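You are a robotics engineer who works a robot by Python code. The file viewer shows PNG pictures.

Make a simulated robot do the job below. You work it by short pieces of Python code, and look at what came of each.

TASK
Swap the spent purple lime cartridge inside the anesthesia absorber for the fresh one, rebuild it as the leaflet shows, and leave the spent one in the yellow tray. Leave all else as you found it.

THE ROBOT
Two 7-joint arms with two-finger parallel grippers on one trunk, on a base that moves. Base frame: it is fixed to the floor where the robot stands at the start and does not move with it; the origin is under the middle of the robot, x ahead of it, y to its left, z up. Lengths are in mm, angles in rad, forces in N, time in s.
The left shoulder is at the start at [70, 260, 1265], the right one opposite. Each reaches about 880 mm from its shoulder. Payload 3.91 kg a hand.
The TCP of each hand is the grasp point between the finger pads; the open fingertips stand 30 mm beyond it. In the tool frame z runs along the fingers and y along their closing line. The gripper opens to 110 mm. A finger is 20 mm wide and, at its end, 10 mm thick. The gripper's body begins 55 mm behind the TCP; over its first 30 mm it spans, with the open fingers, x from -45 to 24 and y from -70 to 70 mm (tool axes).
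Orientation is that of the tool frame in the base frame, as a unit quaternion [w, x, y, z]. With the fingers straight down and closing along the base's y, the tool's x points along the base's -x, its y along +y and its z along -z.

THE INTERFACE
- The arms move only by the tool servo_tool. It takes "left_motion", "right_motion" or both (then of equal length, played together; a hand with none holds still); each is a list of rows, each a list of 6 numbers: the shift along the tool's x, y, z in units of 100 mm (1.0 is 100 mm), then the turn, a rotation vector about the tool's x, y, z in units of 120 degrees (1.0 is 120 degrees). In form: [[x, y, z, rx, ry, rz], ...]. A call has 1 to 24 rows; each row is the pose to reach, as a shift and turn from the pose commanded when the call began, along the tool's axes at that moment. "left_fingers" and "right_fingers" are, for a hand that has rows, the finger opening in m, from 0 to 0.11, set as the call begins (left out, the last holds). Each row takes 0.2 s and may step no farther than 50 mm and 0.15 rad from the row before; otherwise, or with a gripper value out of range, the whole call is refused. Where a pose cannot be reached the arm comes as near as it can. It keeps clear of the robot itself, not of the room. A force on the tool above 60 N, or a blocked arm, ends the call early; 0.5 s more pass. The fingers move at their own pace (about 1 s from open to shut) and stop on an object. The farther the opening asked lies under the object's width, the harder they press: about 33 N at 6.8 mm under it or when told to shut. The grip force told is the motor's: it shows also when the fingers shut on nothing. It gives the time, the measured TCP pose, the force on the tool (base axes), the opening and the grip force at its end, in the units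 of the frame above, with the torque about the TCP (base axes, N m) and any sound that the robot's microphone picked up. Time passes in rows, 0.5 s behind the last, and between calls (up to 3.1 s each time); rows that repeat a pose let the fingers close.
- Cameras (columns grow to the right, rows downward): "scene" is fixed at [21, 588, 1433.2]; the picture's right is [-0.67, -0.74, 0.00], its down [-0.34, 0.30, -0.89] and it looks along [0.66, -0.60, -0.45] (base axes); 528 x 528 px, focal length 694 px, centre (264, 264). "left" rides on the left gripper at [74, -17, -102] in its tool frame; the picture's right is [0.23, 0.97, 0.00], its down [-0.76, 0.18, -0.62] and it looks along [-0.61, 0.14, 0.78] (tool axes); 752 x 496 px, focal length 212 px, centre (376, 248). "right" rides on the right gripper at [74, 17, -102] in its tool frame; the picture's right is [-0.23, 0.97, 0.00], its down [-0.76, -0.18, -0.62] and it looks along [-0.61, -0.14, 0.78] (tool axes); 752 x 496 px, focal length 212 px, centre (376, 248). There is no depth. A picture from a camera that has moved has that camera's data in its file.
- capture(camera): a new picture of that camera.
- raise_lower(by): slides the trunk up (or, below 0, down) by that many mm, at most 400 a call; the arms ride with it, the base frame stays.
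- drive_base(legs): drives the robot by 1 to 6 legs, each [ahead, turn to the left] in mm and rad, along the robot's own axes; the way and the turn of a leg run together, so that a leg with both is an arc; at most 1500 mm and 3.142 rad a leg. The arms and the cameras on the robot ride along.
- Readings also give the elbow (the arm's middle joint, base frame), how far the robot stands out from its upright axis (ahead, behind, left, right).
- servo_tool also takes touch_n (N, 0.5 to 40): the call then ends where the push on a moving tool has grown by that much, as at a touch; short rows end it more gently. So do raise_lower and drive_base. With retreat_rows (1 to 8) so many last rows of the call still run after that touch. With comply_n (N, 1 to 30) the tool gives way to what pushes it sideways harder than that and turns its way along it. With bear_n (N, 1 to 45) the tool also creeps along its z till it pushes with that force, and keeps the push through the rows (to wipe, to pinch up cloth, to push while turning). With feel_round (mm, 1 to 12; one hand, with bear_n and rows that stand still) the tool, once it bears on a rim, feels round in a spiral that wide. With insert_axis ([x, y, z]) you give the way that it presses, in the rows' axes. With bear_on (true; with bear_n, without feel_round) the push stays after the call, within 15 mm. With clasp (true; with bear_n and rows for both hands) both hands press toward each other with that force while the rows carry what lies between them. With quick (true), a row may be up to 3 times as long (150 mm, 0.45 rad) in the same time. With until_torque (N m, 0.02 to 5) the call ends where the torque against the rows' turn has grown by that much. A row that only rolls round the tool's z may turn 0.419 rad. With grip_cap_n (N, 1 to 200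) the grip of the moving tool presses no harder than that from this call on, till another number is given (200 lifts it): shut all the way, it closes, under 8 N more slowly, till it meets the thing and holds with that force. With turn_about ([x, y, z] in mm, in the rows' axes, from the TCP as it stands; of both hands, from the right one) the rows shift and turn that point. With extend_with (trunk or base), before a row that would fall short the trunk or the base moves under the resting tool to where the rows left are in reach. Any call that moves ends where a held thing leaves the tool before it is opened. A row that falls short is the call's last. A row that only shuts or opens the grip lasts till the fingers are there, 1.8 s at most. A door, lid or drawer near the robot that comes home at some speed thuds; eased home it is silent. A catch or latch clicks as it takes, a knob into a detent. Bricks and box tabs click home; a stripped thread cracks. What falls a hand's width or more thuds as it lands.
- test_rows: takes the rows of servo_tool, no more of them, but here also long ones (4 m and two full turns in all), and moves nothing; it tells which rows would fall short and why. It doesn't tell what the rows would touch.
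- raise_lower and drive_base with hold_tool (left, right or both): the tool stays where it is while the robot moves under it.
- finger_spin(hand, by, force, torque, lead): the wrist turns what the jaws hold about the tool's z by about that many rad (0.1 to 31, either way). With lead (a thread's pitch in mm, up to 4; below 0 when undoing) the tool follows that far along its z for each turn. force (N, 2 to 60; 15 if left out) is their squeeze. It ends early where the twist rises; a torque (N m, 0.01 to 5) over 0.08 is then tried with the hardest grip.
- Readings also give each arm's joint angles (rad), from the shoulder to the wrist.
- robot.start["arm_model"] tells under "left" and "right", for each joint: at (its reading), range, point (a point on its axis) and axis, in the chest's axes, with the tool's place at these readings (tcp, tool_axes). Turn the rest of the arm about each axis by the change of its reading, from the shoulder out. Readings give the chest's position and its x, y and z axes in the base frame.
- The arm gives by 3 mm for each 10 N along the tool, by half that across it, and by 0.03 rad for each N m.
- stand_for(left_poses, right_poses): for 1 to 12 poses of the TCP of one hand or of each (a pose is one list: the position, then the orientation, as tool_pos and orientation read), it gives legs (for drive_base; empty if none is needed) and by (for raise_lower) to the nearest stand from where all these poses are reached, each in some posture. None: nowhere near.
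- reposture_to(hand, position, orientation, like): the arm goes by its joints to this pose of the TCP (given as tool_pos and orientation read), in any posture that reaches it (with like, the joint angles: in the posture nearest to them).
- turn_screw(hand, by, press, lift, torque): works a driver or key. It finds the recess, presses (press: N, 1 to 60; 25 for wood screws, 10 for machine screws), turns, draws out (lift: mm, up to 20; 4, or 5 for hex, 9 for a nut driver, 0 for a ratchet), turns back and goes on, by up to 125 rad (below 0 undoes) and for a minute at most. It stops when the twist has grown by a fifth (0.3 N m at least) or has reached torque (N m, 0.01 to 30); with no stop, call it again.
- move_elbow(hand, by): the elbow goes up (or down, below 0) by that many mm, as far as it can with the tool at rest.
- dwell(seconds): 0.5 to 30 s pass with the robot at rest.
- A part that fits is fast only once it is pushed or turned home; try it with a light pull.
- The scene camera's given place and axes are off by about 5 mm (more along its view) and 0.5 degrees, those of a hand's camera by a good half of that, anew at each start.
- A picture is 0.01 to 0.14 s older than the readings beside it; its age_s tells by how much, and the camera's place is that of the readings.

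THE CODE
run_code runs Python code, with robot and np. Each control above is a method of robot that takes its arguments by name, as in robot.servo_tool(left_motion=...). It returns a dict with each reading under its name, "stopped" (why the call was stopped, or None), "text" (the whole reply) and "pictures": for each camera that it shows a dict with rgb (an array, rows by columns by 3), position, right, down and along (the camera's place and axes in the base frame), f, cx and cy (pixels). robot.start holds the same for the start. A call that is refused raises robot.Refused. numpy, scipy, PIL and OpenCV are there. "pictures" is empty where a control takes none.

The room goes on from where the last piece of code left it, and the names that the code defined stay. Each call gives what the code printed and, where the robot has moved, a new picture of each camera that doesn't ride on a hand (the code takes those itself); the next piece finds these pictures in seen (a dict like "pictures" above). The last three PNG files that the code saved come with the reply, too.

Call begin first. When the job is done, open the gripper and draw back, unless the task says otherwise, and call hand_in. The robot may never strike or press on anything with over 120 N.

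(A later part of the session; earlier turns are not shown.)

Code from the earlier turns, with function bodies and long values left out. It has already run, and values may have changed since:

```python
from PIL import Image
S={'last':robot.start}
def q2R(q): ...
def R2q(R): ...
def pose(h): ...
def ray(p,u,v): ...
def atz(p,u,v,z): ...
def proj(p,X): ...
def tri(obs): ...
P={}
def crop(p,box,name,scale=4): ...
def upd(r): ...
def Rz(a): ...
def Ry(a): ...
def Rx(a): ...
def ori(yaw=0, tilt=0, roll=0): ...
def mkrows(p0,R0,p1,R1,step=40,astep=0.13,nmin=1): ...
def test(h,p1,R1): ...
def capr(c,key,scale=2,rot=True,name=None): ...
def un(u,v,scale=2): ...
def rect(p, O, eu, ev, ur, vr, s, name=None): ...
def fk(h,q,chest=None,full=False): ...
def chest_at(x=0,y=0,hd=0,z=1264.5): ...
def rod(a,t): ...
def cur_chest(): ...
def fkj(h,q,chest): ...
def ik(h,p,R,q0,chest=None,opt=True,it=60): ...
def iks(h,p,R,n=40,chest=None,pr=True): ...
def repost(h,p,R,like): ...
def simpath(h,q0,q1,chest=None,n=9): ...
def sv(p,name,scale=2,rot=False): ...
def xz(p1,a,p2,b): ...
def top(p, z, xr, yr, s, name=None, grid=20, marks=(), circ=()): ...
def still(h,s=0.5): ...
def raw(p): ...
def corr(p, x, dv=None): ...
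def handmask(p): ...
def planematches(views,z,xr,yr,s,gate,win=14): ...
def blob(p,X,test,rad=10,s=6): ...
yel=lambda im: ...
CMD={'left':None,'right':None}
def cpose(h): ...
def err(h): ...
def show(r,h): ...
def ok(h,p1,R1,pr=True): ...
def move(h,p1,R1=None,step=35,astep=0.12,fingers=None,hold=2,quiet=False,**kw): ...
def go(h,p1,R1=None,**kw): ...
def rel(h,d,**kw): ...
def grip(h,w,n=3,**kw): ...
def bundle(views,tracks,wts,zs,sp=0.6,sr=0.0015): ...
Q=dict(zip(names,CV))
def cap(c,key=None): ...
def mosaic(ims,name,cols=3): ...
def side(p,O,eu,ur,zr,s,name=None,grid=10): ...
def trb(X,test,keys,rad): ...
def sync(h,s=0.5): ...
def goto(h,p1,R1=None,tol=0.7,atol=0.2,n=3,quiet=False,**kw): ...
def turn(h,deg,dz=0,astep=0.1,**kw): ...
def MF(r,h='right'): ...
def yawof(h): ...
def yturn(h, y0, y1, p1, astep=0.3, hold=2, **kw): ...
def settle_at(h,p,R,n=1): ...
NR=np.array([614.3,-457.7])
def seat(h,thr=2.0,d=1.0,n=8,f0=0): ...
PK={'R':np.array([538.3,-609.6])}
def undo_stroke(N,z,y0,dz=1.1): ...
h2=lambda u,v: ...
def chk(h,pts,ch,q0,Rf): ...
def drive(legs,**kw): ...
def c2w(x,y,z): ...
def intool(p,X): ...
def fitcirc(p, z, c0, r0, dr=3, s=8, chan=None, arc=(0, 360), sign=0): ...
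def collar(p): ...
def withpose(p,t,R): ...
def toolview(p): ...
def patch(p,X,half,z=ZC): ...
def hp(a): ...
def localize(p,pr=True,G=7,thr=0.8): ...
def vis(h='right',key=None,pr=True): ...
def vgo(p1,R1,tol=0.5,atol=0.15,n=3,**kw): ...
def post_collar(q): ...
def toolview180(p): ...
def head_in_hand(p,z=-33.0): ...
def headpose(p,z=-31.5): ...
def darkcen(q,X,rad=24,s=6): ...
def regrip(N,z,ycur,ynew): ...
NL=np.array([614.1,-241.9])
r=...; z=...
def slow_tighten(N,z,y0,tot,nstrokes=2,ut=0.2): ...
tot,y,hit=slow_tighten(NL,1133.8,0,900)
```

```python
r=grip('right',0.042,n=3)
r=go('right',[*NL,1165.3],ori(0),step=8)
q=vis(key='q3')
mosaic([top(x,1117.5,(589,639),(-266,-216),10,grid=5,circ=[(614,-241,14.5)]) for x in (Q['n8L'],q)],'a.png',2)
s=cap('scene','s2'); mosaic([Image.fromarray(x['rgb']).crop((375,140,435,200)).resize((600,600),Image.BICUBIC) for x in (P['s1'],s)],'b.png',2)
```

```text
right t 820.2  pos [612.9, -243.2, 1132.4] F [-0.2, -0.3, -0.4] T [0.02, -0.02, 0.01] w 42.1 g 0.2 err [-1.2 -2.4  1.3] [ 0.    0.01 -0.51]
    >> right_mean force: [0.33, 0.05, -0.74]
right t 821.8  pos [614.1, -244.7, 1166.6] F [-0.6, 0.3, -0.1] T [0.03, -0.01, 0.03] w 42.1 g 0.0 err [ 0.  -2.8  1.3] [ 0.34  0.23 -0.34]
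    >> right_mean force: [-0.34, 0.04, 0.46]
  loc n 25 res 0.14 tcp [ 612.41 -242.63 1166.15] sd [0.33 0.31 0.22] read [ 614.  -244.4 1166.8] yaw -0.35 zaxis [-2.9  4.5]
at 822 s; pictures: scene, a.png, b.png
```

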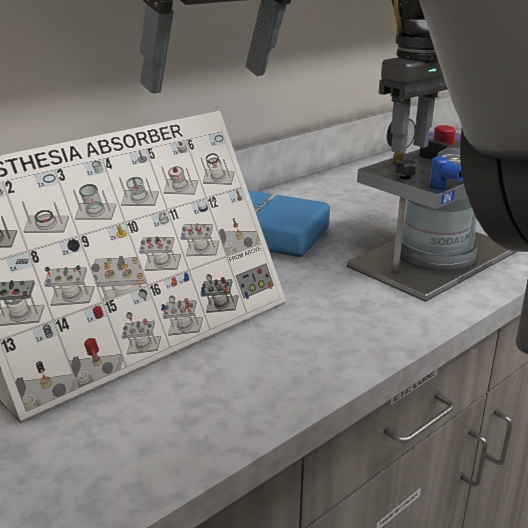

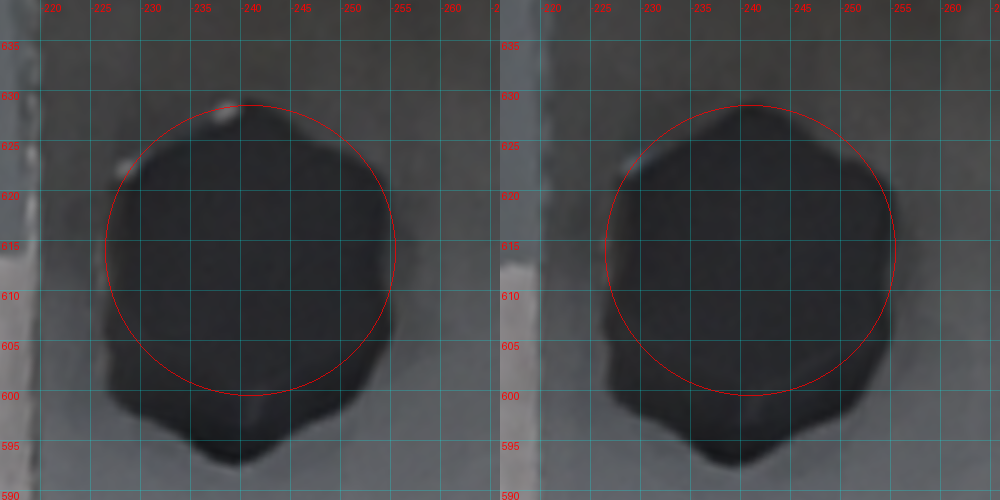

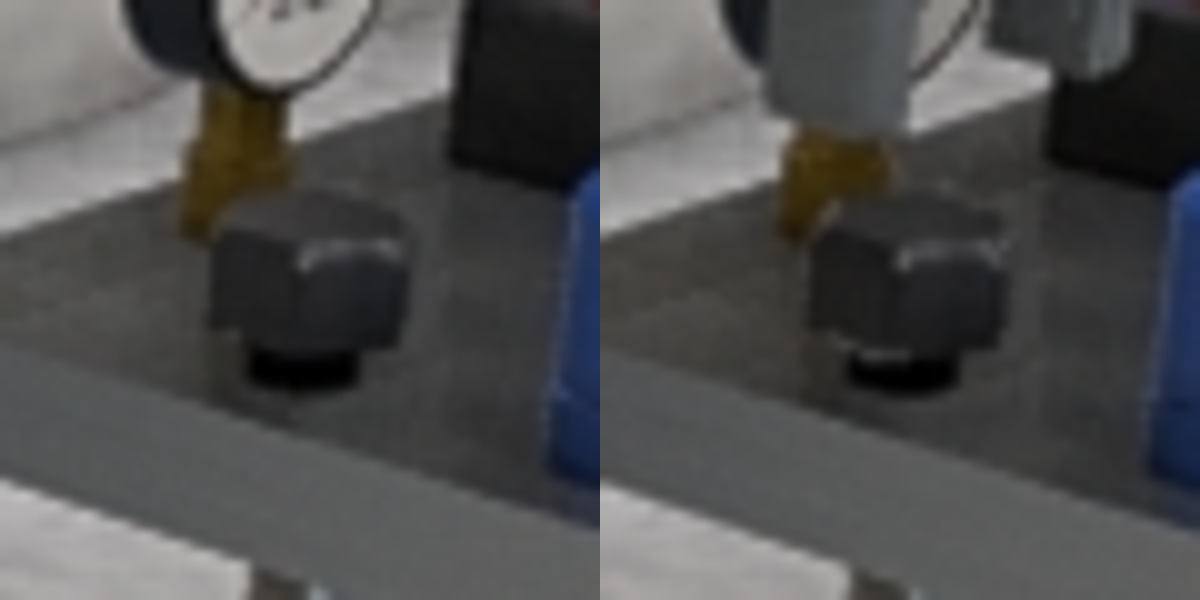

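```python
r=go('right',[*NL,1132.3],ori(0),step=8,touch_n=4); assert not r['stopped']
q=vgo([614.1,-241.0,1132.3],ori(0),tol=0.9,atol=0.4,n=2)
r=grip('right',0.0,n=4)
r=yturn('right',0,120,cpose('right')[0]+[0,0,0.4],hold=3,astep=0.15)
TOT={'L':1380}
r=grip('right',0.042,n=3)
r=rel('right',[0,0,35],step=8)
r=go('right',[600,-260,1205],ori(120))
r=go('right',[560,-560,1205],ori(20))
r=go('right',[608,-627,1040],ori(0),fingers=0.046)
q=vis(key='p2'); print(darkcen(q,[*PK['R'],937],rad=20))
top(q,937,(505,575),(-645,-575),8,'b.png',grid=10);
```

```text
right t 824.2  pos [613.6, -241.4, 1132.8] F [-1.3, -0.1, 1.2] T [-0.01, 0.01, 0.0] w 42.1 g 0.0 err [-0.5  0.5  0.5] [-0.11 -0.11  0.23]
    >> right_mean force: [0.0, -0.19, -0.08]
  loc n 21 res 0.15 tcp [ 614.66 -241.46 1131.82] sd [0.32 0.27 0.19] read [ 613.7 -241.4 1132.9] yaw 0.17 zaxis [ 2.2 -1.3]
right t 826.1  pos [613.8, -240.9, 1133.0] F [-0.4, 1.6, 1.2] T [0.05, 0.0, 0.01] w 31.0 g 32.7 err [-0.9  0.6  1.2] [0.08 0.01 0.06]
    >> right_mean force: [-0.12, 1.08, -0.05]
right t 829.6  pos [612.5, -241.9, 1132.7] F [-4.0, 2.7, 0.9] T [0.11, 0.01, -0.04] w 31.0 g 32.6 err [-2.2 -0.4  0.5] [0.39 0.21 0.08]
    >> right_mean force: [-4.12, 2.4, 0.2]
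right t 831.2  pos [613.7, -241.4, 1132.0] F [0.0, 0.6, -0.8] T [-0.02, -0.01, 0.02] w 41.8 g 0.1 err [-1.   0.1 -0.2] [ 0.39  0.21 -0.02]
    >> right_mean force: [-0.69, 0.44, -0.26]
right t 832.7  pos [615.2, -244.1, 1167.9] F [-0.4, -0.2, 0.0] T [0.02, -0.02, 0.03] w 41.8 g 0.1 err [ 0.5 -2.6  0.7] [ 0.39  0.21 -0.02]
    >> right_mean force: [0.0, 0.1, 0.0]
right t 833.8  pos [600.9, -261.7, 1206.0] F [-0.2, 0.4, 0.1] T [0.04, -0.01, -0.02] w 41.8 g 0.0 err [ 0.9 -1.7  1. ] [0.31 0.08 0.16]
    >> right_mean force: [-0.35, -0.18, -0.05]
right t 837.5  pos [560.4, -560.8, 1204.9] F [0.2, 0.6, 0.5] T [-0.01, -0.03, 0.02] w 41.8 g 0.1 err [ 0.4 -0.8 -0.1] [ 0.07  0.25 -0.08]
    >> right_mean force: [0.64, -0.86, -0.1]
right t 839.7  pos [608.3, -625.7, 1038.2] F [0.7, 0.5, 0.1] T [-0.04, 0.0, 0.03] w 46.0 g 0.1 err [ 0.3  1.3 -1.8] [0.11 0.   0.11]
    >> right_mean force: [0.35, -0.14, -0.1]
  loc n 45 res 0.16 tcp [ 608.54 -625.94 1038.92] sd [0.16 0.14 0.12] read [ 608.3 -625.6 1038.3] yaw -0.03 zaxis [-0.8 -0.3]
(array([ 538.026, -610.102]), np.float64(824.25))
at 840 s; pictures: scene, b.png
```

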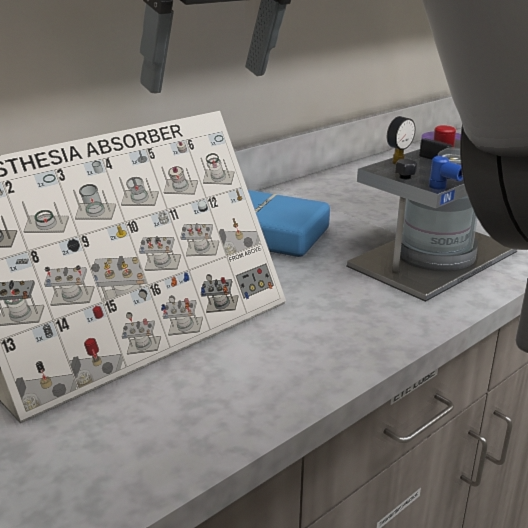

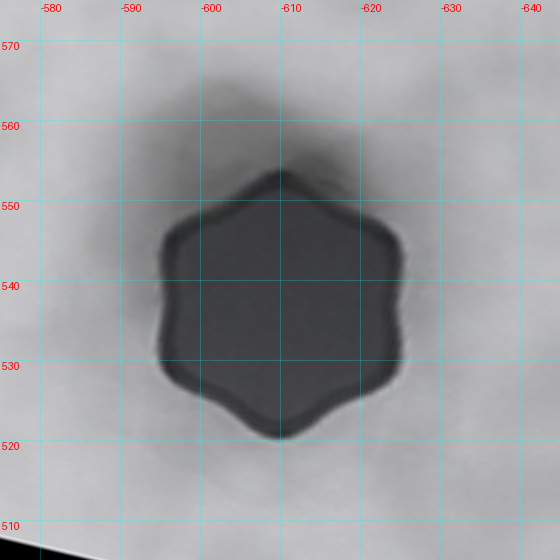

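```python
PK['R']=np.array([537.3,-609.9])
r=go('right',[*PK['R'],990],ori(0),step=12)
q=vis()
r=go('right',[*PK['R'],960],ori(0),step=5,touch_n=3)
q=vgo([*PK['R'],960],ori(0),tol=0.7,atol=0.3,n=3)
r=grip('right',0.0,n=5)
r=rel('right',[0,0,25],step=5)
p=cap('right','p3')
mosaic([top(toolview(Q[k]),-14.5,(-25,25),(-25,25),10,grid=5,circ=[(0,0,14.5),(0,0,16.7)]) for k in ('p3','p1')],'a.png',2)
r=go('right',[545,-590,1205],ori(0))
r=go('right',[*NR,1205],ori(0))
r=yturn('right',0,280,cpose('right')[0],astep=0.3)
r=go('right',[*NR,1175],ori(280),step=8,touch_n=3)
q=vis(key='q4')
top(q,1108,(594,634),(-478,-438),14,'b.png',grid=5,circ=[(614,-457.7,4)]);
```

```text
right t 842.3  pos [535.5, -611.2, 991.0] F [0.3, 0.6, 0.6] T [0.03, 0.04, 0.0] w 46.0 g 0.1 err [-1.8 -1.3  1. ] [ 0.11 -0.11  0.  ]
    >> right_mean force: [-0.32, 0.08, -0.18]
  loc n 38 res 0.15 tcp [ 535.36 -611.16  989.99] sd [0.12 0.1  0.11] read [ 535.4 -611.4  991.1] yaw -0.07 zaxis [1.5 0.7]
right t 844.8  pos [537.9, -609.0, 960.3] F [-0.4, -0.4, 0.8] T [0.02, 0.0, 0.02] w 46.0 g 0.1 err [0.6 0.9 0.3] [ 0.11 -0.    0.11]
    >> right_mean force: [0.36, -0.46, -0.09]
  loc n 29 res 0.16 tcp [ 537.08 -610.12  959.79] sd [0.09 0.09 0.11] read [ 537.8 -609.1  960.4] yaw -0.03 zaxis [0.9 0.8]
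right t 847.1  pos [538.0, -609.4, 960.1] F [0.4, -0.2, 1.1] T [-0.01, 0.03, 0.0] w 31.1 g 33.1 err [0.9 0.7 0.3] [0.07 0.05 0.14]
    >> right_mean force: [0.08, -0.04, 0.1]
right t 848.8  pos [538.8, -611.0, 985.3] F [-0.1, -0.8, -0.6] T [0.01, 0.03, 0.02] w 31.1 g 32.6 err [ 1.7 -0.9  0.5] [ 0.07 -0.06  0.14]
    >> right_mean force: [-0.58, 0.01, -0.01]
right t 851.1  pos [545.3, -590.6, 1204.6] F [-0.5, -0.2, 0.0] T [0.04, -0.03, -0.02] w 31.1 g 32.8 err [ 0.3 -0.6 -0.4] [0.11 0.   0.  ]
    >> right_mean force: [-0.3, -0.28, -0.01]
right t 853.0  pos [613.7, -460.4, 1204.3] F [0.1, -0.1, -0.9] T [0.0, 0.01, 0.01] w 31.1 g 32.7 err [-0.6 -2.7 -0.7] [ 0.11 -0.    0.  ]
    >> right_mean force: [-0.02, 0.41, -0.43]
right t 856.9  pos [614.8, -457.2, 1205.3] F [-0.1, -0.6, 0.3] T [-0.03, -0.01, 0.04] w 31.1 g 32.8 err [0.5 0.5 0.3] [ 0.06  0.25 -0.02]
    >> right_mean force: [-0.01, -0.6, -0.6]
right t 858.7  pos [615.7, -457.7, 1175.7] F [-0.7, -0.5, -0.5] T [0.02, -0.05, -0.02] w 31.1 g 33.3 err [1.4 0.  0.7] [ 0.06  0.25 -0.18]
    >> right_mean force: [-0.26, 0.16, -0.36]
  loc n 64 res 0.14 tcp [ 615.75 -458.07 1175.42] sd [0.27 0.38 0.34] read [ 615.9 -457.8 1175.8] yaw -80.19 zaxis [-5.2 -0.3]
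at 859 s; pictures: scene, a.png, b.png
```

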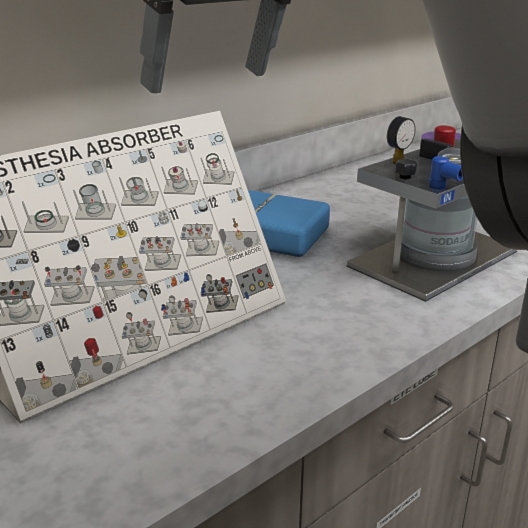

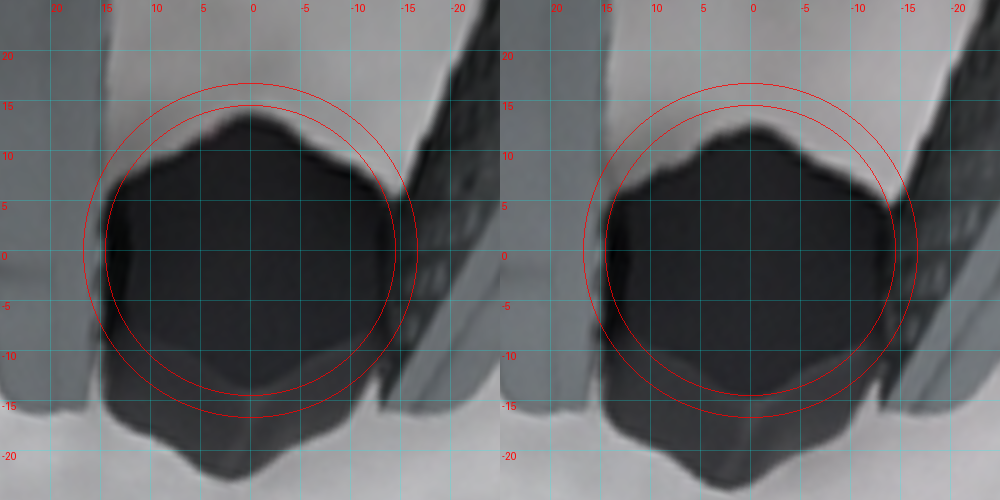

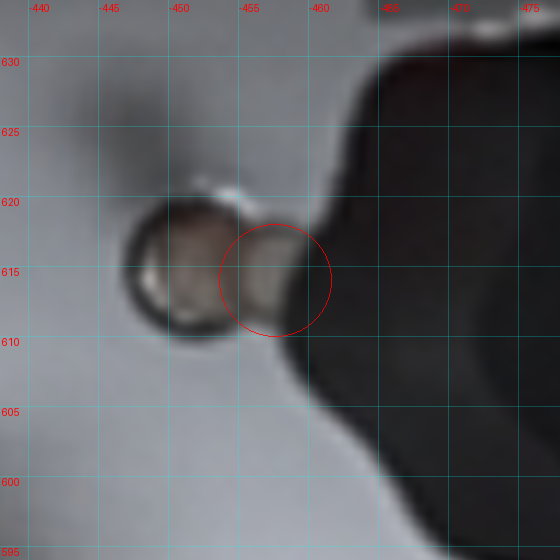

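```python
NT=[614.4,-457.5]
r=move('right',[*NT,1153],ori(280),step=5,touch_n=3)
q=vgo([*NT,1153],ori(280),tol=0.7,atol=0.3,n=4)
r=move('right',[*NT,1130],ori(280),step=1.1,touch_n=3)
q=vis(key='q5')
if q['tcp'][2]<1140.5:
    r=rel('right',[0,0,-1.5],hold=3)
    r=yturn('right',280,-20,cpose('right')[0]+[0,0,-1.2],hold=3,astep=0.26,until_torque=0.3)
    if not r['stopped']:
        r=rel('right',[0,0,4],hold=3)
        r=rel('right',[0,0,-2.5],hold=3)
    q=vis()
```

```text
right t 860.8  pos [615.2, -456.3, 1154.0] F [0.0, -1.2, 0.7] T [0.0, 0.02, -0.02] w 31.1 g 33.0 err [0.8 1.2 1. ] [ 0.34 -0.13  0.39]
    >> right_mean force: [0.2, -0.21, -0.38]
  loc n 62 res 0.14 tcp [ 614.33 -456.93 1153.94] sd [0.25 0.37 0.33] read [ 615.2 -456.4 1154. ] yaw -79.67 zaxis [1.  6.3]
  loc n 58 res 0.14 tcp [ 615.07 -457.18 1153.31] sd [0.28 0.4  0.33] read [ 614.6 -456.5 1154.4] yaw -80.19 zaxis [ 1.5 -6.6]
  loc n 60 res 0.13 tcp [ 614.24 -457.98 1152.58] sd [0.28 0.4  0.33] read [ 613.1 -458.4 1152.5] yaw -80.18 zaxis [-4.9 -0.6]
right t 867.6 STOP: stopped in row 16 (right hand): the force on the tool changed by as much as was asked; the commanded pose now  pos [613.9, -457.4, 1136.7] F [-0.2, 0.4, 0.7] T [-0.04, -0.02, 0.0] w 31.1 g 33.4 
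  loc n 59 res 0.13 tcp [ 614.88 -458.29 1137.02] sd [0.26 0.38 0.32] read [ 613.8 -457.4 1136.7] yaw -79.68 zaxis [0.2 4.7]
right t 869.0  pos [613.8, -457.4, 1136.7] F [2.0, -1.7, 3.4] T [-0.05, 0.06, 0.01] w 31.1 g 33.0 err [-1.1  0.9  1.2] [-0.1  -0.13  0.15]
    >> right_mean force: [2.09, -2.42, 3.29]
right t 873.9  pos [615.2, -457.9, 1136.5] F [2.0, 0.9, 4.1] T [-0.03, -0.01, 0.01] w 31.1 g 33.1 err [0.3 0.4 2.2] [-0.44 -0.31 -0.01]
    >> right_mean force: [1.95, 0.76, 3.8]
right t 874.8  pos [615.2, -457.9, 1136.5] F [1.1, 2.2, -2.7] T [0.01, -0.08, -0.01] w 31.1 g 33.0 err [ 0.3  0.4 -1.8] [-0.44 -0.31 -0.01]
    >> right_mean force: [1.0, 2.29, -2.79]
right t 875.7  pos [615.2, -457.9, 1136.5] F [0.0, 0.9, -1.6] T [-0.03, -0.02, -0.03] w 31.1 g 33.3 err [0.3 0.4 0.7] [-0.4  -0.08 -0.13]
    >> right_mean force: [0.1, 1.63, -1.63]
  loc n 62 res 0.07 tcp [ 614.97 -457.4  1135.91] sd [0.36 0.22 0.38] read [ 615.2 -457.9 1136.5] yaw -19.63 zaxis [ 2.7 -2.9]
at 876 s; pictures: scene
```

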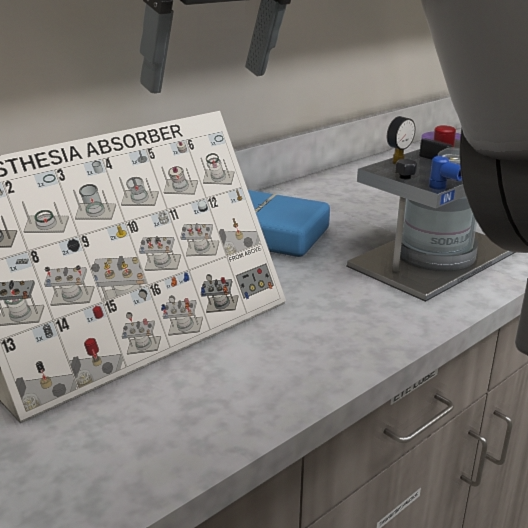

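```python
NR=np.array([614.4,-457.7])
z=1136.0; tot=300
for k in range(2):
    regrip(NR,z,-20,280)
    r=yturn('right',280,-20,cpose('right')[0]+[0,0,-1.3],hold=3,astep=0.26,until_torque=0.2); tot+=300; z-=1.1
    if r['stopped']: break
print(tot); q=vis()
if not r['stopped']:
    tot,y,hit=slow_tighten(NR,1133.8,-20,900,nstrokes=2,ut=0.15)
    q=vis(key='q6'); print(tot,y,hit)
```

```text
right t 881.1  pos [614.8, -458.8, 1136.1] F [-0.2, -0.1, -1.5] T [0.03, -0.01, 0.02] w 40.2 g 0.2 err [-0.2 -1.4  0.2] [ 0.43 -0.07 -0.14]
    >> right_mean force: [0.04, -0.35, 0.41]
right t 885.5  pos [614.0, -458.3, 1136.3] F [0.7, 0.7, 0.4] T [0.05, -0.09, 0.0] w 31.0 g 33.7 err [-0.1 -0.   0.3] [ 0.08 -0.13 -0.07]
    >> right_mean force: [1.37, -0.12, 0.28]
right t 890.4  pos [613.7, -457.8, 1134.9] F [3.2, 0.6, -0.2] T [-0.04, -0.02, 0.02] w 31.0 g 32.8 err [-0.4  0.5  0.2] [-0.03 -0.44  0.15]
    >> right_mean force: [2.45, 0.89, -0.26]
right t 895.5  pos [613.6, -457.9, 1137.1] F [0.4, 0.5, -0.1] T [-0.03, -0.01, 0.0] w 39.9 g 0.0 err [-0.5  0.4  2.4] [ 0.08 -0.13  0.35]
    >> right_mean force: [-0.29, -0.28, -0.14]
right t 898.7  pos [614.9, -458.1, 1134.4] F [1.5, -0.1, 0.1] T [0.0, -0.03, -0.03] w 31.0 g 32.4 err [ 0.7 -0.1  0.1] [-0.04 -0.21 -0.56]
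    >> right_mean force: [0.7, 0.03, 0.18]
right t 903.6  pos [613.6, -457.1, 1133.8] F [-0.6, 0.0, 1.3] T [0.0, -0.01, -0.01] w 31.0 g 32.9 err [-0.6  0.9  0.8] [-0.13 -0.13 -0.13]
    >> right_mean force: [0.18, 0.27, 1.16]
900
  loc n 65 res 0.08 tcp [ 614.37 -457.25 1132.88] sd [0.35 0.22 0.4 ] read [ 613.6 -457.1 1133.8] yaw -19.86 zaxis [-0.1 -0.7]
right t 909.2  pos [613.4, -457.3, 1134.1] F [0.5, 0.9, 0.5] T [-0.01, 0.01, -0.03] w 40.0 g 0.0 err [-1.  -0.   1.2] [ 0.06 -0.17  0.09]
    >> right_mean force: [0.15, 0.29, -0.08]
right t 911.3  pos [613.6, -456.6, 1133.8] F [2.9, 0.1, 0.8] T [0.01, -0.06, -0.01] w 30.9 g 33.1 err [-0.2  1.   0.2] [ 0.07 -0.28  0.2 ]
    >> right_mean force: [1.54, 0.04, 0.21]
right t 914.8  pos [615.9, -458.0, 1133.5] F [1.7, 2.2, 0.7] T [0.01, 0.02, 0.05] w 30.9 g 32.9 err [ 1.9 -0.4  0.1] [-0.17 -0.33  0.04]
    >> right_mean force: [1.26, 2.3, 0.6]
right t 918.3  pos [616.0, -458.5, 1133.3] F [4.1, -2.1, 0.6] T [0.11, -0.03, 0.03] w 30.9 g 32.6 err [ 1.9 -1.2  0.2] [-0.29 -0.23 -0.09]
    >> right_mean force: [3.58, -2.87, 2.48]
right t 921.8  pos [614.2, -457.7, 1132.7] F [0.6, 0.4, 1.2] T [-0.14, 0.17, -0.02] w 30.9 g 33.2 err [-0.3 -0.1 -0.2] [-0.19 -0.05 -0.13]
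    >> right_mean force: [1.07, -0.09, 1.7]
right t 925.3  pos [613.7, -457.5, 1132.5] F [-2.2, -1.0, 0.4] T [-0.02, 0.01, 0.05] w 30.9 g 32.9 err [-0.9  0.1 -0.2] [ 0.04  0.11 -0.17]
    >> right_mean force: [-2.01, -1.34, 0.22]
right t 928.8  pos [614.0, -456.6, 1132.2] F [0.2, 0.3, -0.9] T [0.01, 0.01, -0.02] w 30.9 g 33.5 err [-0.4  1.2 -0.3] [-0.03 -0.04 -0.09]
    >> right_mean force: [-1.56, -0.69, 0.59]
total 1200
right t 933.7  pos [614.5, -456.9, 1131.8] F [-0.4, 0.4, 0.1] T [0.03, 0.0, -0.02] w 40.1 g 0.0 err [ 0.1  0.9 -0.7] [ 0.31 -0.17  0.2 ]
    >> right_mean force: [-0.13, -0.04, 0.26]
right t 938.2  pos [613.0, -457.7, 1132.8] F [3.4, -0.4, -0.1] T [0.02, -0.05, 0.03] w 31.2 g 32.6 err [-0.9 -0.6 -0.4] [ 0.03 -0.13  0.05]
    >> right_mean force: [1.58, -0.5, 0.6]
right t 941.7  pos [613.4, -457.8, 1132.6] F [1.1, -1.5, 0.4] T [0.03, -0.03, 0.0] w 31.2 g 32.6 err [-0.7 -0.6 -0.4] [0.21 0.21 0.31]
    >> right_mean force: [2.05, -1.52, 0.73]
right t 945.2  pos [613.3, -457.9, 1132.4] F [3.1, -1.7, 4.1] T [-0.11, 0.02, 0.05] w 31.2 g 32.6 err [-1.  -0.6 -0.3] [ 0.24 -0.11  0.27]
    >> right_mean force: [2.33, -2.22, 3.95]
right t 948.7  pos [615.1, -458.8, 1131.5] F [1.9, -2.0, 2.0] T [0.0, -0.03, 0.03] w 31.2 g 32.8 err [ 0.6 -1.3 -1. ] [0.09 0.12 0.21]
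    >> right_mean force: [2.56, -1.76, 1.96]
right t 952.2  pos [615.0, -458.8, 1131.3] F [-0.8, 0.5, 0.9] T [0.0, 0.0, 0.02] w 31.2 g 33.4 err [ 0.2 -1.1 -1. ] [0.24 0.47 0.42]
    >> right_mean force: [-0.23, 0.31, 0.44]
right t 955.7  pos [614.9, -458.7, 1131.1] F [0.1, 0.6, 0.7] T [0.0, -0.02, 0.07] w 31.2 g 33.0 err [ 0.2 -1.  -1. ] [ 0.24 -0.11  0.27]
    >> right_mean force: [-0.58, 0.55, 0.37]
total 1500
  loc n 61 res 0.08 tcp [ 614.23 -457.14 1131.04] sd [0.36 0.23 0.41] read [ 614.9 -458.7 1131.1] yaw -19.84 zaxis [ 0.8 -3.9]
1500 -20 False
at 956 s; pictures: scene
```

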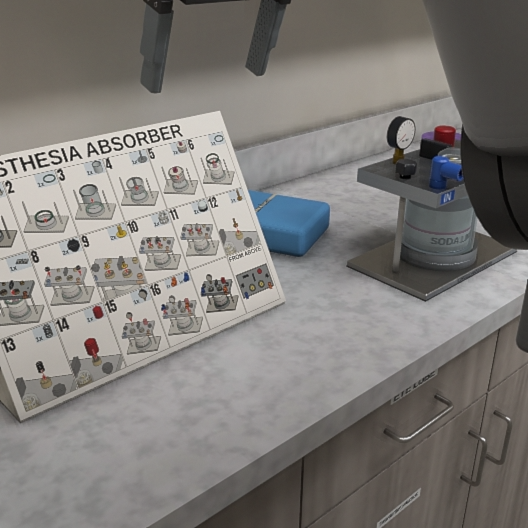

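```python
TOT['R']=1500
def leave():
    r=grip('right',0.042,n=3,quiet=True); r=rel('right',[0,0,30],step=8,quiet=True); r=rel('right',[0,0,42],quiet=True)
def onto(N,ycur,y):
    if ycur!=y: r=yturn('right',ycur,y,cpose('right')[0],astep=0.3)
    r=go('right',[*N,1205],ori(y),quiet=True)
    r=go('right',[*N,1160],ori(y),step=10,quiet=True)
    q=vgo([*N,1160],ori(y),tol=1.2,atol=0.5,n=2)
    r=go('right',[*N,1132],ori(y),step=6,touch_n=4,quiet=True); assert not r['stopped']
    q=vgo([*N,1132],ori(y),tol=0.9,atol=0.5,n=3)
    return grip('right',0.0,n=4)
def tq(n=3):
    return np.mean([still('right',0.5)['right_ft_torque'][2] for i in range(n)])
def steps(key,y,n,d=20,lim=0.25):
    for j in range(n):
        F=MF(S['last'])
        r=yturn('right',y,y-d,cpose('right')[0]+[F[0]*0.1,F[1]*0.1,-d/360*1.5],hold=3,astep=0.06,until_torque=lim+0.1)
        if r['stopped']:
            cpose('right'); dd=(y-yawof('right')+30)%360-30; y-=dd; TOT[key]+=dd; print('  stopped',key,TOT[key],tq()); break
        y-=d; TOT[key]+=d; t=tq(); print('  ',key,TOT[key],'torque %.3f'%t)
        if t>lim: break
    return y
leave()
onto(NL,-20,180)
y=steps('L',180,6)
```

```text
right t 963.1  pos [614.1, -458.1, 1202.6] F [0.4, 1.1, -0.2] T [0.0, 0.0, 0.0] w 42.1 g 0.1 err [-0.1 -1.  -0.4] [-0.24 -0.3  -0.16]
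    >> right_mean force: [0.07, -0.03, 0.12]
  loc n 10 res 0.13 tcp [ 614.1  -241.94 1160.06] sd [0.64 0.6  0.62] read [ 614.9 -241.7 1160.1] yaw 179.93 zaxis [ 0.3 -5.5]
  loc n 9 res 0.10 tcp [ 614.33 -242.   1131.53] sd [0.63 0.61 0.75] read [ 614.5 -241.8 1131.8] yaw 179.91 zaxis [4.  1.8]
right t 971.2  pos [614.7, -241.9, 1131.8] F [-0.6, 0.5, -0.2] T [0.0, -0.03, 0.02] w 30.9 g 32.5 err [0.4 0.1 0.3] [ 0.01  0.   -0.03]
    >> right_mean force: [-0.14, 0.12, 0.06]
right t 973.1  pos [614.7, -242.1, 1131.7] F [-1.6, 0.2, 0.2] T [0.05, -0.01, 0.06] w 30.9 g 32.9 err [ 0.4 -0.1  0.3] [0.01 0.21 0.28]
    >> right_mean force: [-0.82, 0.38, 0.21]
   L 1400 torque 0.023
right t 976.5  pos [614.7, -241.5, 1132.3] F [-0.7, 0.5, -0.3] T [-0.01, 0.0, 0.07] w 30.9 g 33.6 err [0.5 0.5 0.9] [-0.04  0.08  0.21]
    >> right_mean force: [-0.71, -0.34, 0.06]
   L 1420 torque 0.050
right t 979.9  pos [614.5, -241.6, 1132.3] F [-1.1, 0.4, 0.8] T [-0.01, 0.02, 0.08] w 30.9 g 32.8 err [0.4 0.4 1. ] [ 0.05  0.27 -0.01]
    >> right_mean force: [-0.53, 0.23, 0.28]
   L 1440 torque 0.043
right t 983.3  pos [614.2, -241.7, 1132.2] F [-2.3, -1.7, 0.7] T [-0.02, -0.01, 0.1] w 30.9 g 33.4 err [0.1 0.3 1. ] [-0.09  0.07  0.39]
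    >> right_mean force: [-2.43, -1.97, 0.05]
   L 1460 torque 0.050
right t 986.7  pos [614.7, -242.8, 1131.0] F [-2.0, -0.6, -0.7] T [-0.01, -0.03, 0.12] w 30.9 g 32.6 err [ 0.9 -0.6 -0.1] [-0.19  0.16  0.11]
    >> right_mean force: [-2.43, -1.26, 0.06]
   L 1480 torque 0.090
right t 990.2  pos [614.5, -242.7, 1130.9] F [-2.5, -1.2, 0.4] T [-0.15, -0.23, 0.21] w 30.9 g 32.9 err [ 1.  -0.5 -0.1] [-0.05  0.13  0.34]
    >> right_mean force: [-2.69, -1.18, -0.13]
   L 1500 torque 0.080
at 992 s; pictures: scene
```

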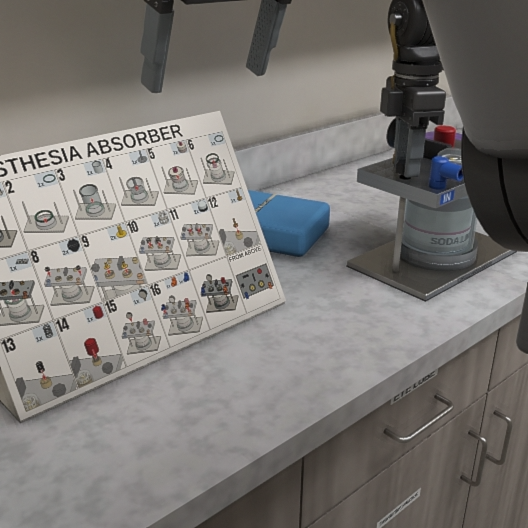

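```python
def snug(key,y,n,d=15,lim=0.3):
    for j in range(n):
        F=MF(S['last'])
        r=yturn('right',y,y-d,cpose('right')[0]+[F[0]*0.1,F[1]*0.1,-d/360*1.5],hold=1,astep=0.06,until_torque=lim+0.05)
        ti=r['right_ft_torque'][2]
        if r['stopped']:
            cpose('right'); dd=(y-yawof('right')+30)%360-30; y-=dd; TOT[key]+=dd; print('  stopped',key,TOT[key],tq()); break
        y-=d; TOT[key]+=d; t=tq(2); print('  ',key,TOT[key],'torque now %.2f rest %.3f'%(ti,t))
        if ti>lim: break
    return y
y=snug('L',y,2)
```

```text
right t 992.9  pos [614.4, -242.5, 1130.9] F [0.1, -0.2, -0.1] T [0.02, 0.0, 0.19] w 30.9 g 32.9 err [ 1.2 -0.1 -0.1] [-0.21  0.19  0.63]
   L 1515 torque now 0.19 rest 0.110
right t 996.1  pos [614.3, -242.4, 1130.8] F [-1.8, 0.9, 0.2] T [0.0, 0.01, 0.19] w 30.9 g 32.9 err [ 1.1 -0.  -0.1] [-0.36  0.28  0.47]
   L 1530 torque now 0.19 rest 0.095
at 997 s; pictures: scene
```

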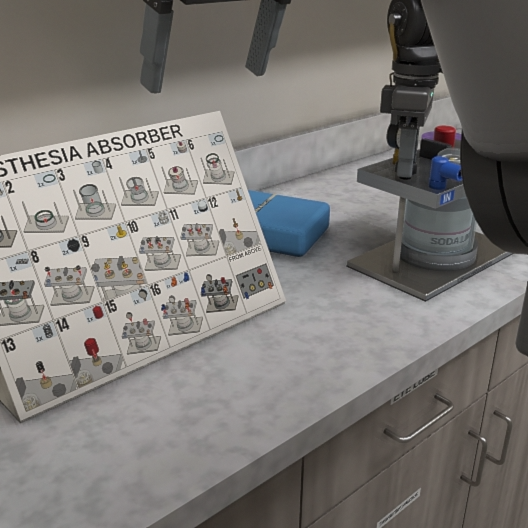

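```python
YL=y
leave()
onto(NR,YL,160)
y=snug('R',160,3)
```

```text
right t 1002.8  pos [615.2, -241.7, 1203.2] F [0.2, -0.1, 0.0] T [-0.01, 0.01, -0.04] w 41.9 g 0.0 err [2.  0.7 0.3] [0.05 0.44 0.16]
    >> right_mean force: [-0.07, -0.02, -0.24]
  loc n 35 res 0.12 tcp [ 614.15 -458.59 1158.23] sd [0.51 0.29 0.18] read [ 614.6 -457.9 1157.9] yaw 159.89 zaxis [-2.   1.7]
  loc n 36 res 0.15 tcp [ 614.72 -457.31 1160.63] sd [0.51 0.3  0.16] read [ 615.6 -456.3 1160.6] yaw 159.89 zaxis [-2.4  2. ]
  loc n 32 res 0.16 tcp [ 615.14 -457.75 1132.73] sd [0.45 0.29 0.16] read [ 615.4 -457.4 1134.2] yaw 160.35 zaxis [-3.3  1.6]
  loc n 33 res 0.19 tcp [ 613.11 -457.74 1131.94] sd [0.46 0.28 0.16] read [ 614.4 -456.5 1131.9] yaw 159.94 zaxis [ 4.5 -3.3]
  loc n 33 res 0.17 tcp [ 614.98 -457.61 1132.26] sd [0.44 0.28 0.15] read [ 614.5 -456.3 1133.2] yaw 159.87 zaxis [ 4.6 -5. ]
right t 1014.1  pos [616.3, -457.6, 1132.1] F [1.5, -1.9, 0.3] T [0.0, -0.03, 0.02] w 30.9 g 33.3 err [ 1.3  0.  -0.2] [ 0.18  0.28 -0.01]
    >> right_mean force: [0.91, -1.72, 1.04]
right t 1015.8  pos [616.1, -457.9, 1132.1] F [-1.2, -2.3, 1.0] T [-0.02, -0.06, 0.22] w 30.9 g 32.8 err [ 1.  -0.1 -0.1] [0.4  0.23 0.95]
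   R 1515 torque now 0.22 rest 0.100
right t 1018.2  pos [615.8, -458.1, 1132.1] F [0.5, -3.8, 3.6] T [-0.06, 0.05, 0.27] w 30.9 g 32.9 err [ 0.8 -0.1 -0. ] [ 0.14 -0.04  0.7 ]
   R 1530 torque now 0.27 rest 0.110
right t 1021.3  pos [614.8, -458.9, 1133.1] F [-1.4, -2.7, 3.1] T [0.0, -0.02, 0.25] w 30.9 g 32.3 err [-0.2 -0.5  1. ] [0.32 0.11 0.71]
   R 1545 torque now 0.25 rest 0.115
at 1022 s; pictures: scene
```

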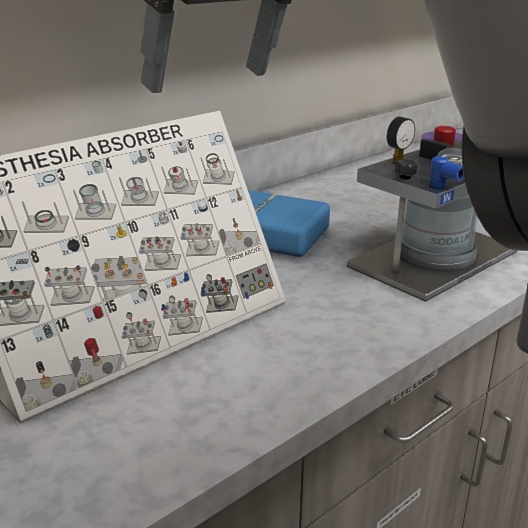

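```python
leave()
r=go('right',[570,-350,1250],ori(180),fingers=0.11)
q=vis(key='z0')
mosaic([top(x,1092.5,(500,700),(-500,-200),3.6,grid=20) for x in (Q['c6'],q)],'a.png',1)
r=go('right',[580,-580,1200],ori(90))
r=go('right',[570,-600,1100],ori(70,0))
r=go('right',[565,-550,1050],ori(70,58)); still('right'); p=cap('right','z1')
c=np.array(p['position']); d=np.array([614,-349.7,0])-c; d[2]=0; d/=np.linalg.norm(d); eu=np.array([d[1],-d[0],0])
mosaic([side(x,[614,-349.7],eu,(-90,90),(910,1170),4) for x in (Q['u1'],p)],'b.png',2)
r=go('right',[570,-600,1110],ori(70,0))
r=go('right',[560,-560,1220],ori(20,0))
r=go('right',[540,-400,1220],ori(0,35)); still('right'); p=cap('right','z2'); sv(p,'c.png',rot=True)
```

```text
right t 1029.0  pos [571.2, -351.1, 1251.2] F [-0.6, 0.6, 0.1] T [0.0, 0.01, 0.0] w 109.6 g 0.0 err [ 1.2 -1.1  1.2] [0.23 0.57 0.11]
    >> right_mean force: [-0.12, 0.49, 0.02]
  loc n 48 res 0.09 tcp [ 570.67 -350.93 1251.31] sd [0.57 0.31 0.23] read [ 571.  -350.9 1251.5] yaw -179.91 zaxis [-9.7  5.2]
right t 1033.2  pos [581.9, -580.8, 1200.1] F [-0.3, 0.6, 0.1] T [0.02, 0.0, -0.01] w 109.6 g 0.1 err [ 1.9 -0.8  0.1] [-0.08 -0.41  0.  ]
    >> right_mean force: [0.15, -0.21, -0.3]
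right t 1034.4  pos [573.0, -597.9, 1098.1] F [-0.1, -0.1, -0.5] T [-0.02, 0.03, -0.01] w 109.6 g 0.2 err [ 3.   2.1 -1.9] [-0.09 -0.07  0.05]
    >> right_mean force: [0.02, -0.15, -0.39]
right t 1036.9  pos [566.9, -549.5, 1049.2] F [0.6, -0.4, 0.1] T [0.0, -0.02, 0.01] w 109.6 g 0.1 err [ 1.9  0.5 -0.8] [ 0.01 -0.49 -0.29]
    >> right_mean force: [0.13, 0.03, 0.08]
right t 1040.2  pos [572.0, -599.9, 1109.8] F [0.3, -0.1, -0.3] T [0.02, -0.01, -0.01] w 109.6 g 0.1 err [ 2.   0.1 -0.2] [-0.06 -0.32  0.05]
    >> right_mean force: [-0.26, -0.12, 0.31]
right t 1042.7  pos [561.1, -557.8, 1219.8] F [0.2, -0.4, -0.5] T [-0.03, 0.0, 0.03] w 109.6 g 0.0 err [ 1.1  2.2 -0.2] [-0.3  -0.29  0.04]
    >> right_mean force: [-0.09, -0.29, -0.08]
right t 1044.7  pos [539.7, -398.7, 1219.7] F [0.7, -1.1, -0.3] T [0.02, 0.01, 0.0] w 109.6 g 0.0 err [-0.3  1.3 -0.3] [-0.07 -0.17  0.22]
    >> right_mean force: [-0.2, 0.16, -0.23]
at 1045 s; pictures: scene, a.png, b.png, c.png
```

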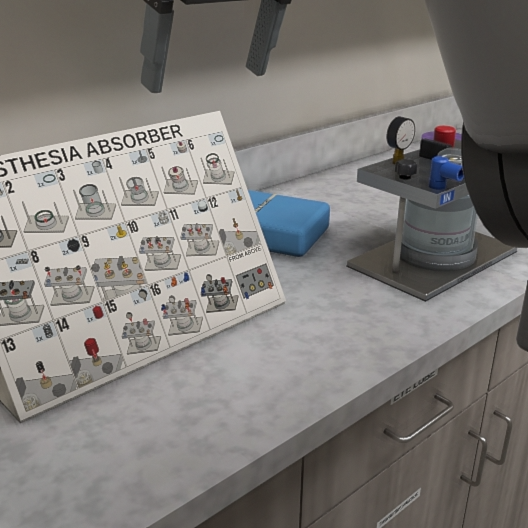

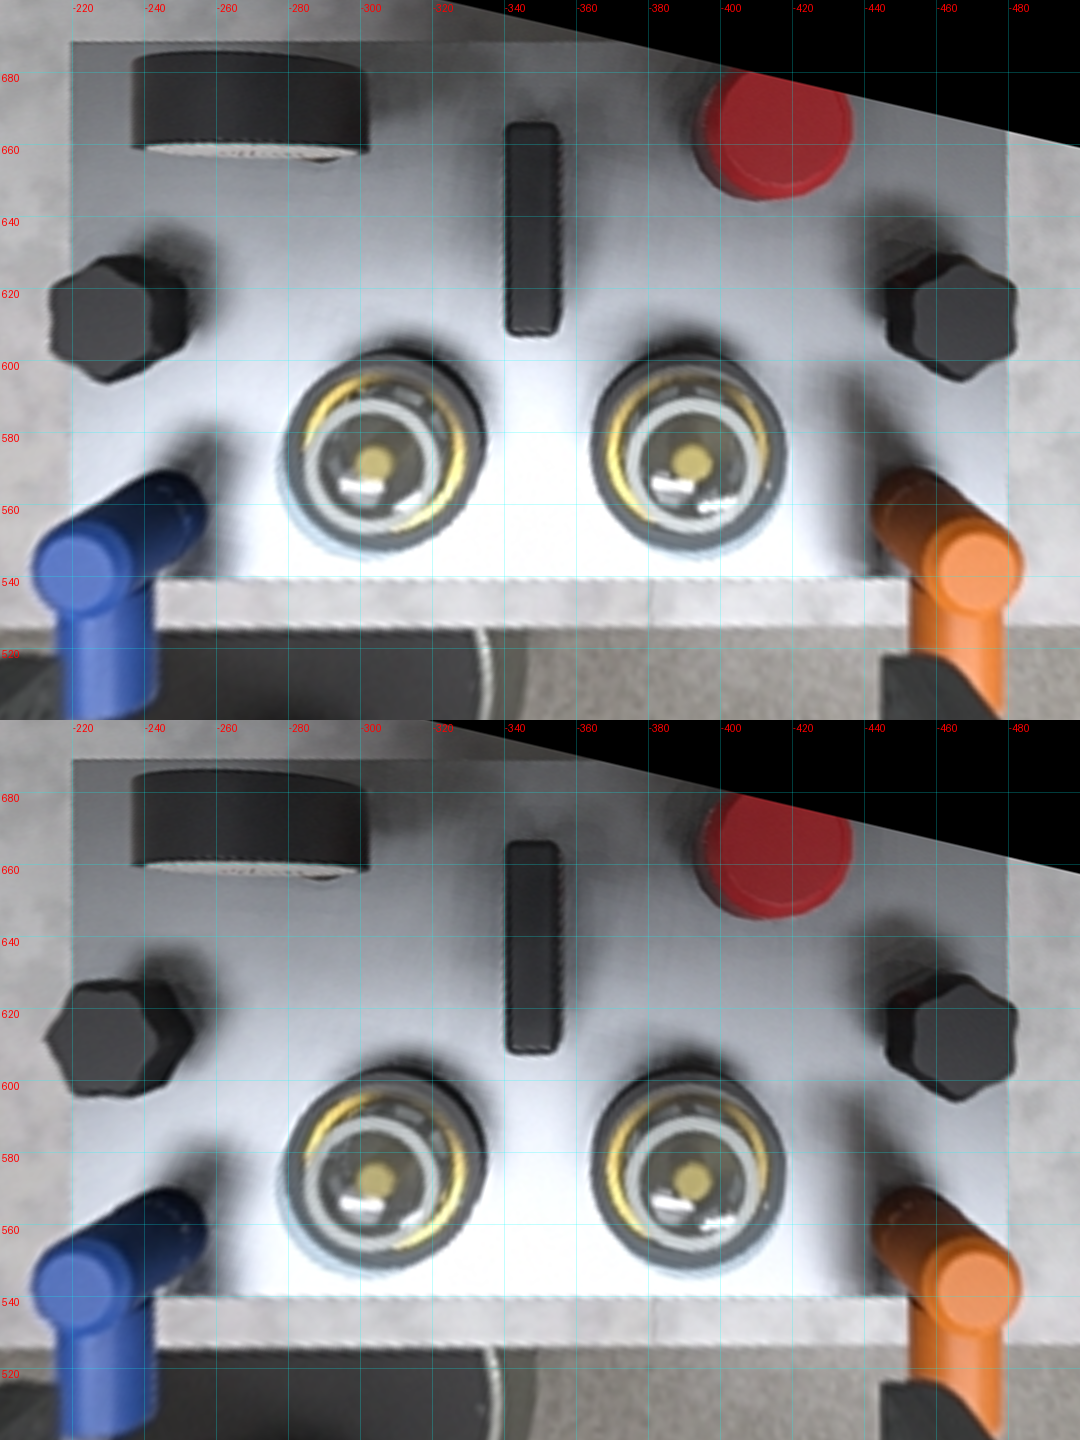

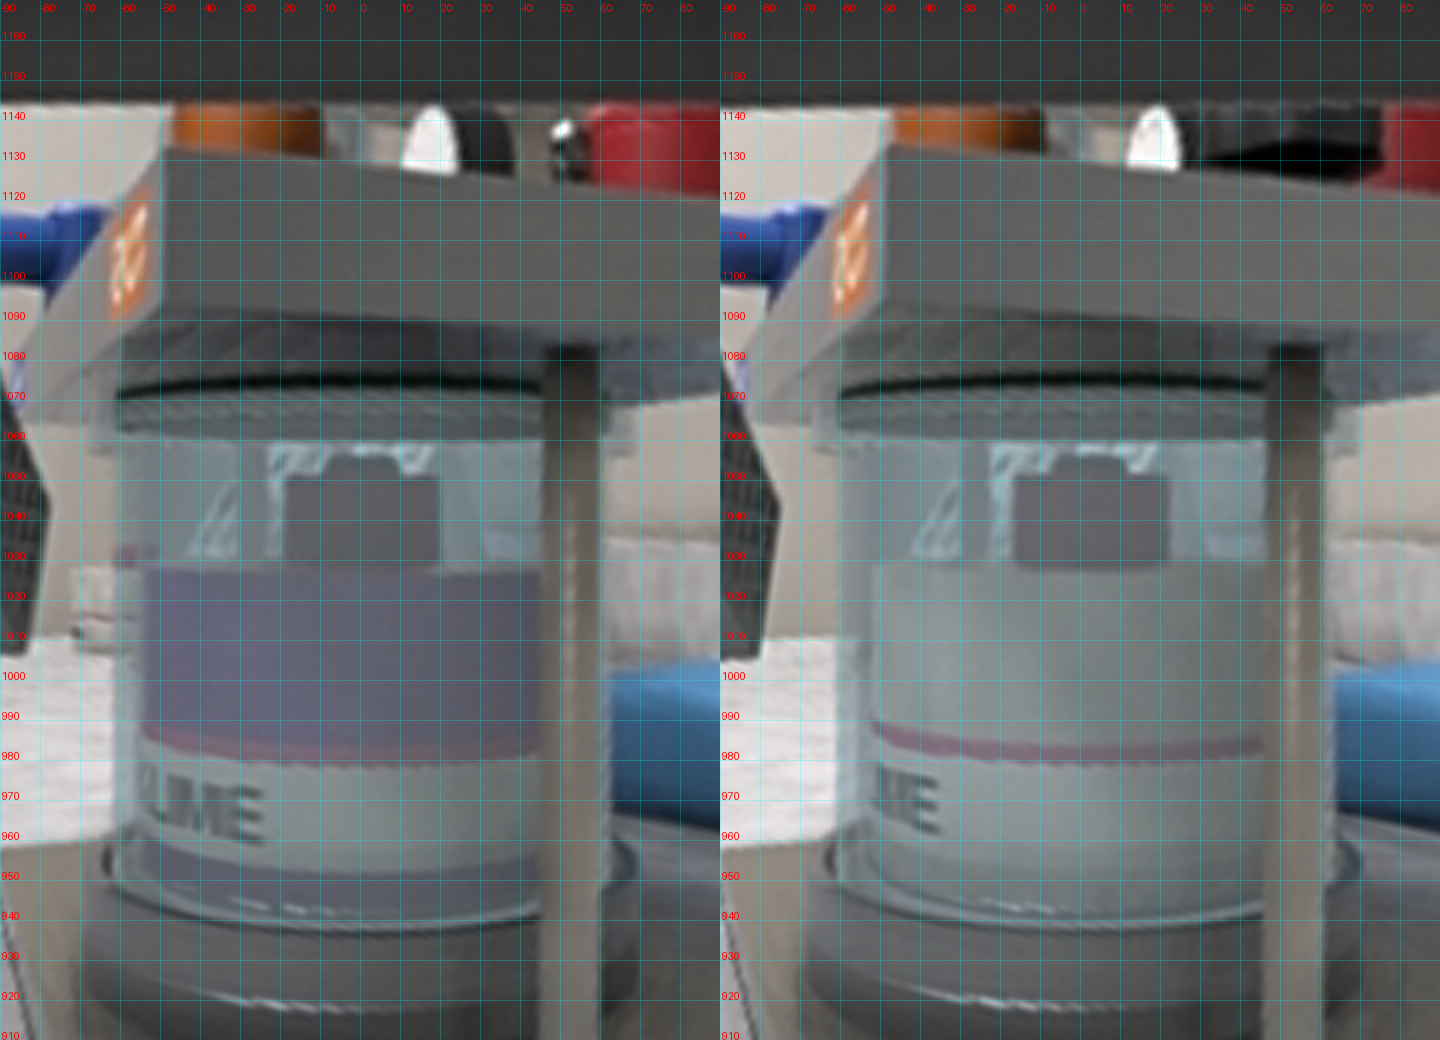

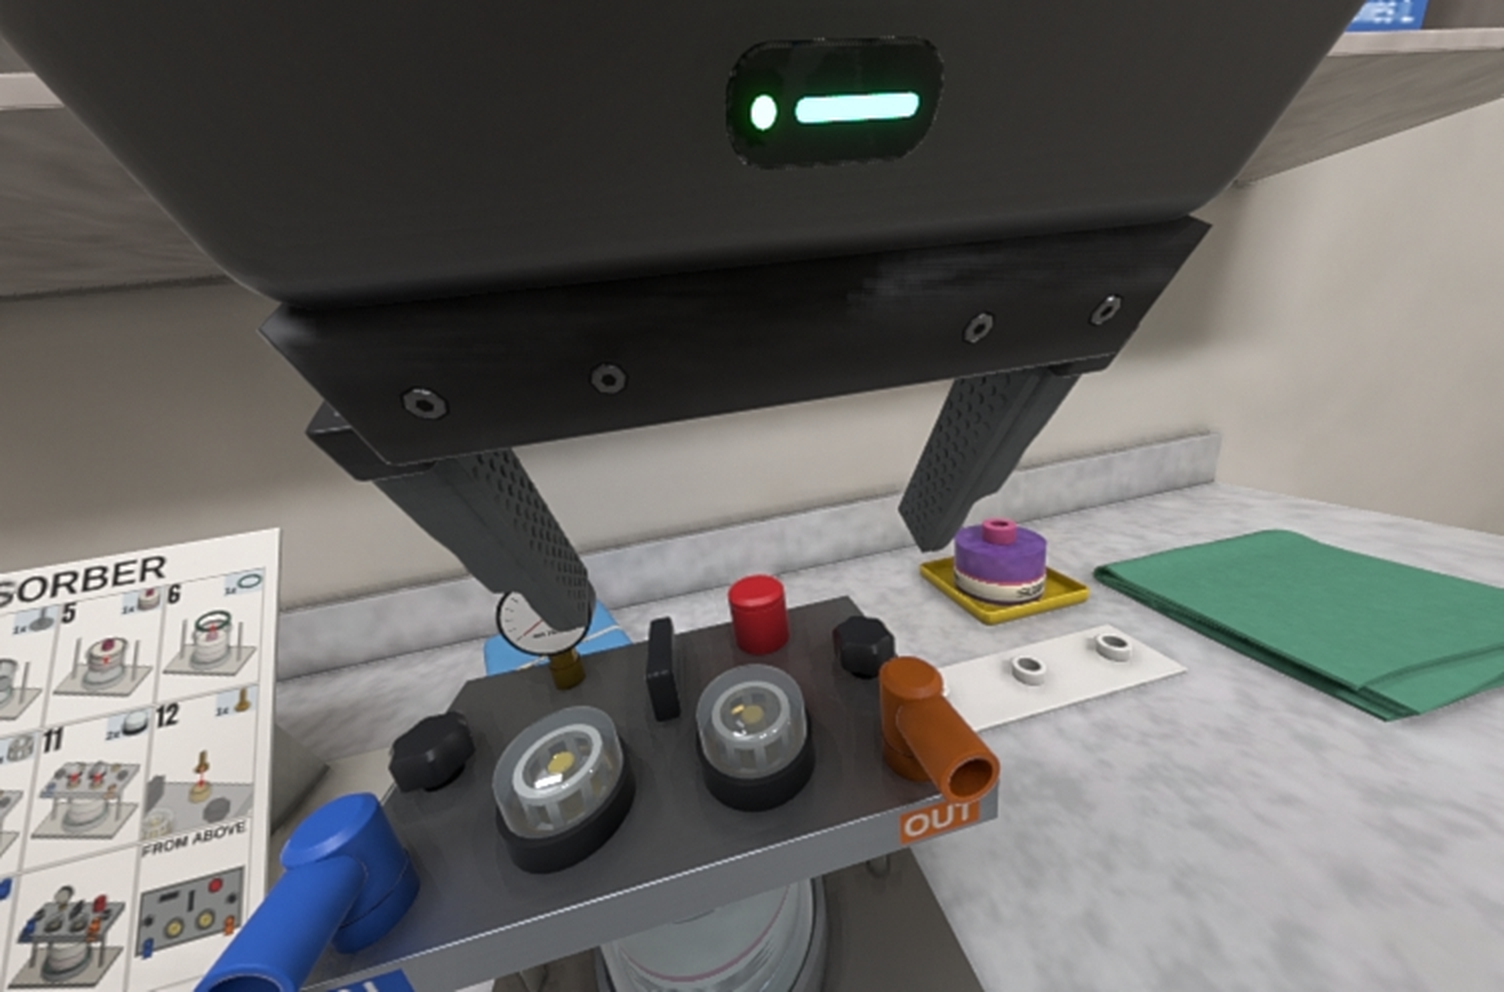

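```python
def zr(p,box,s):
    im=Image.fromarray(p['rgb']).rotate(180).crop(box); return im.resize((im.width*s,im.height*s),Image.BICUBIC)
mosaic([zr(Q['m2'],(40,210,230,350),5),zr(Q['m1'],(0,390,190,496),5)],'a.png',1)
mosaic([zr(Q['c7'],(0,290,220,460),5),zr(Q['k7'],(300,340,460,430),6)],'b.png',1)
r=go('right',[470,-430,1270],ori(0,20))
```

```text
right t 1046.4  pos [469.3, -427.9, 1269.9] F [-0.5, -1.0, 0.4] T [0.04, 0.0, 0.01] w 109.6 g 0.1 err [-0.7  2.1 -0.1] [ 0.02 -0.51 -0.11]
    >> right_mean force: [-0.65, -0.13, 0.63]
at 1046 s; pictures: scene, a.png, b.png
```

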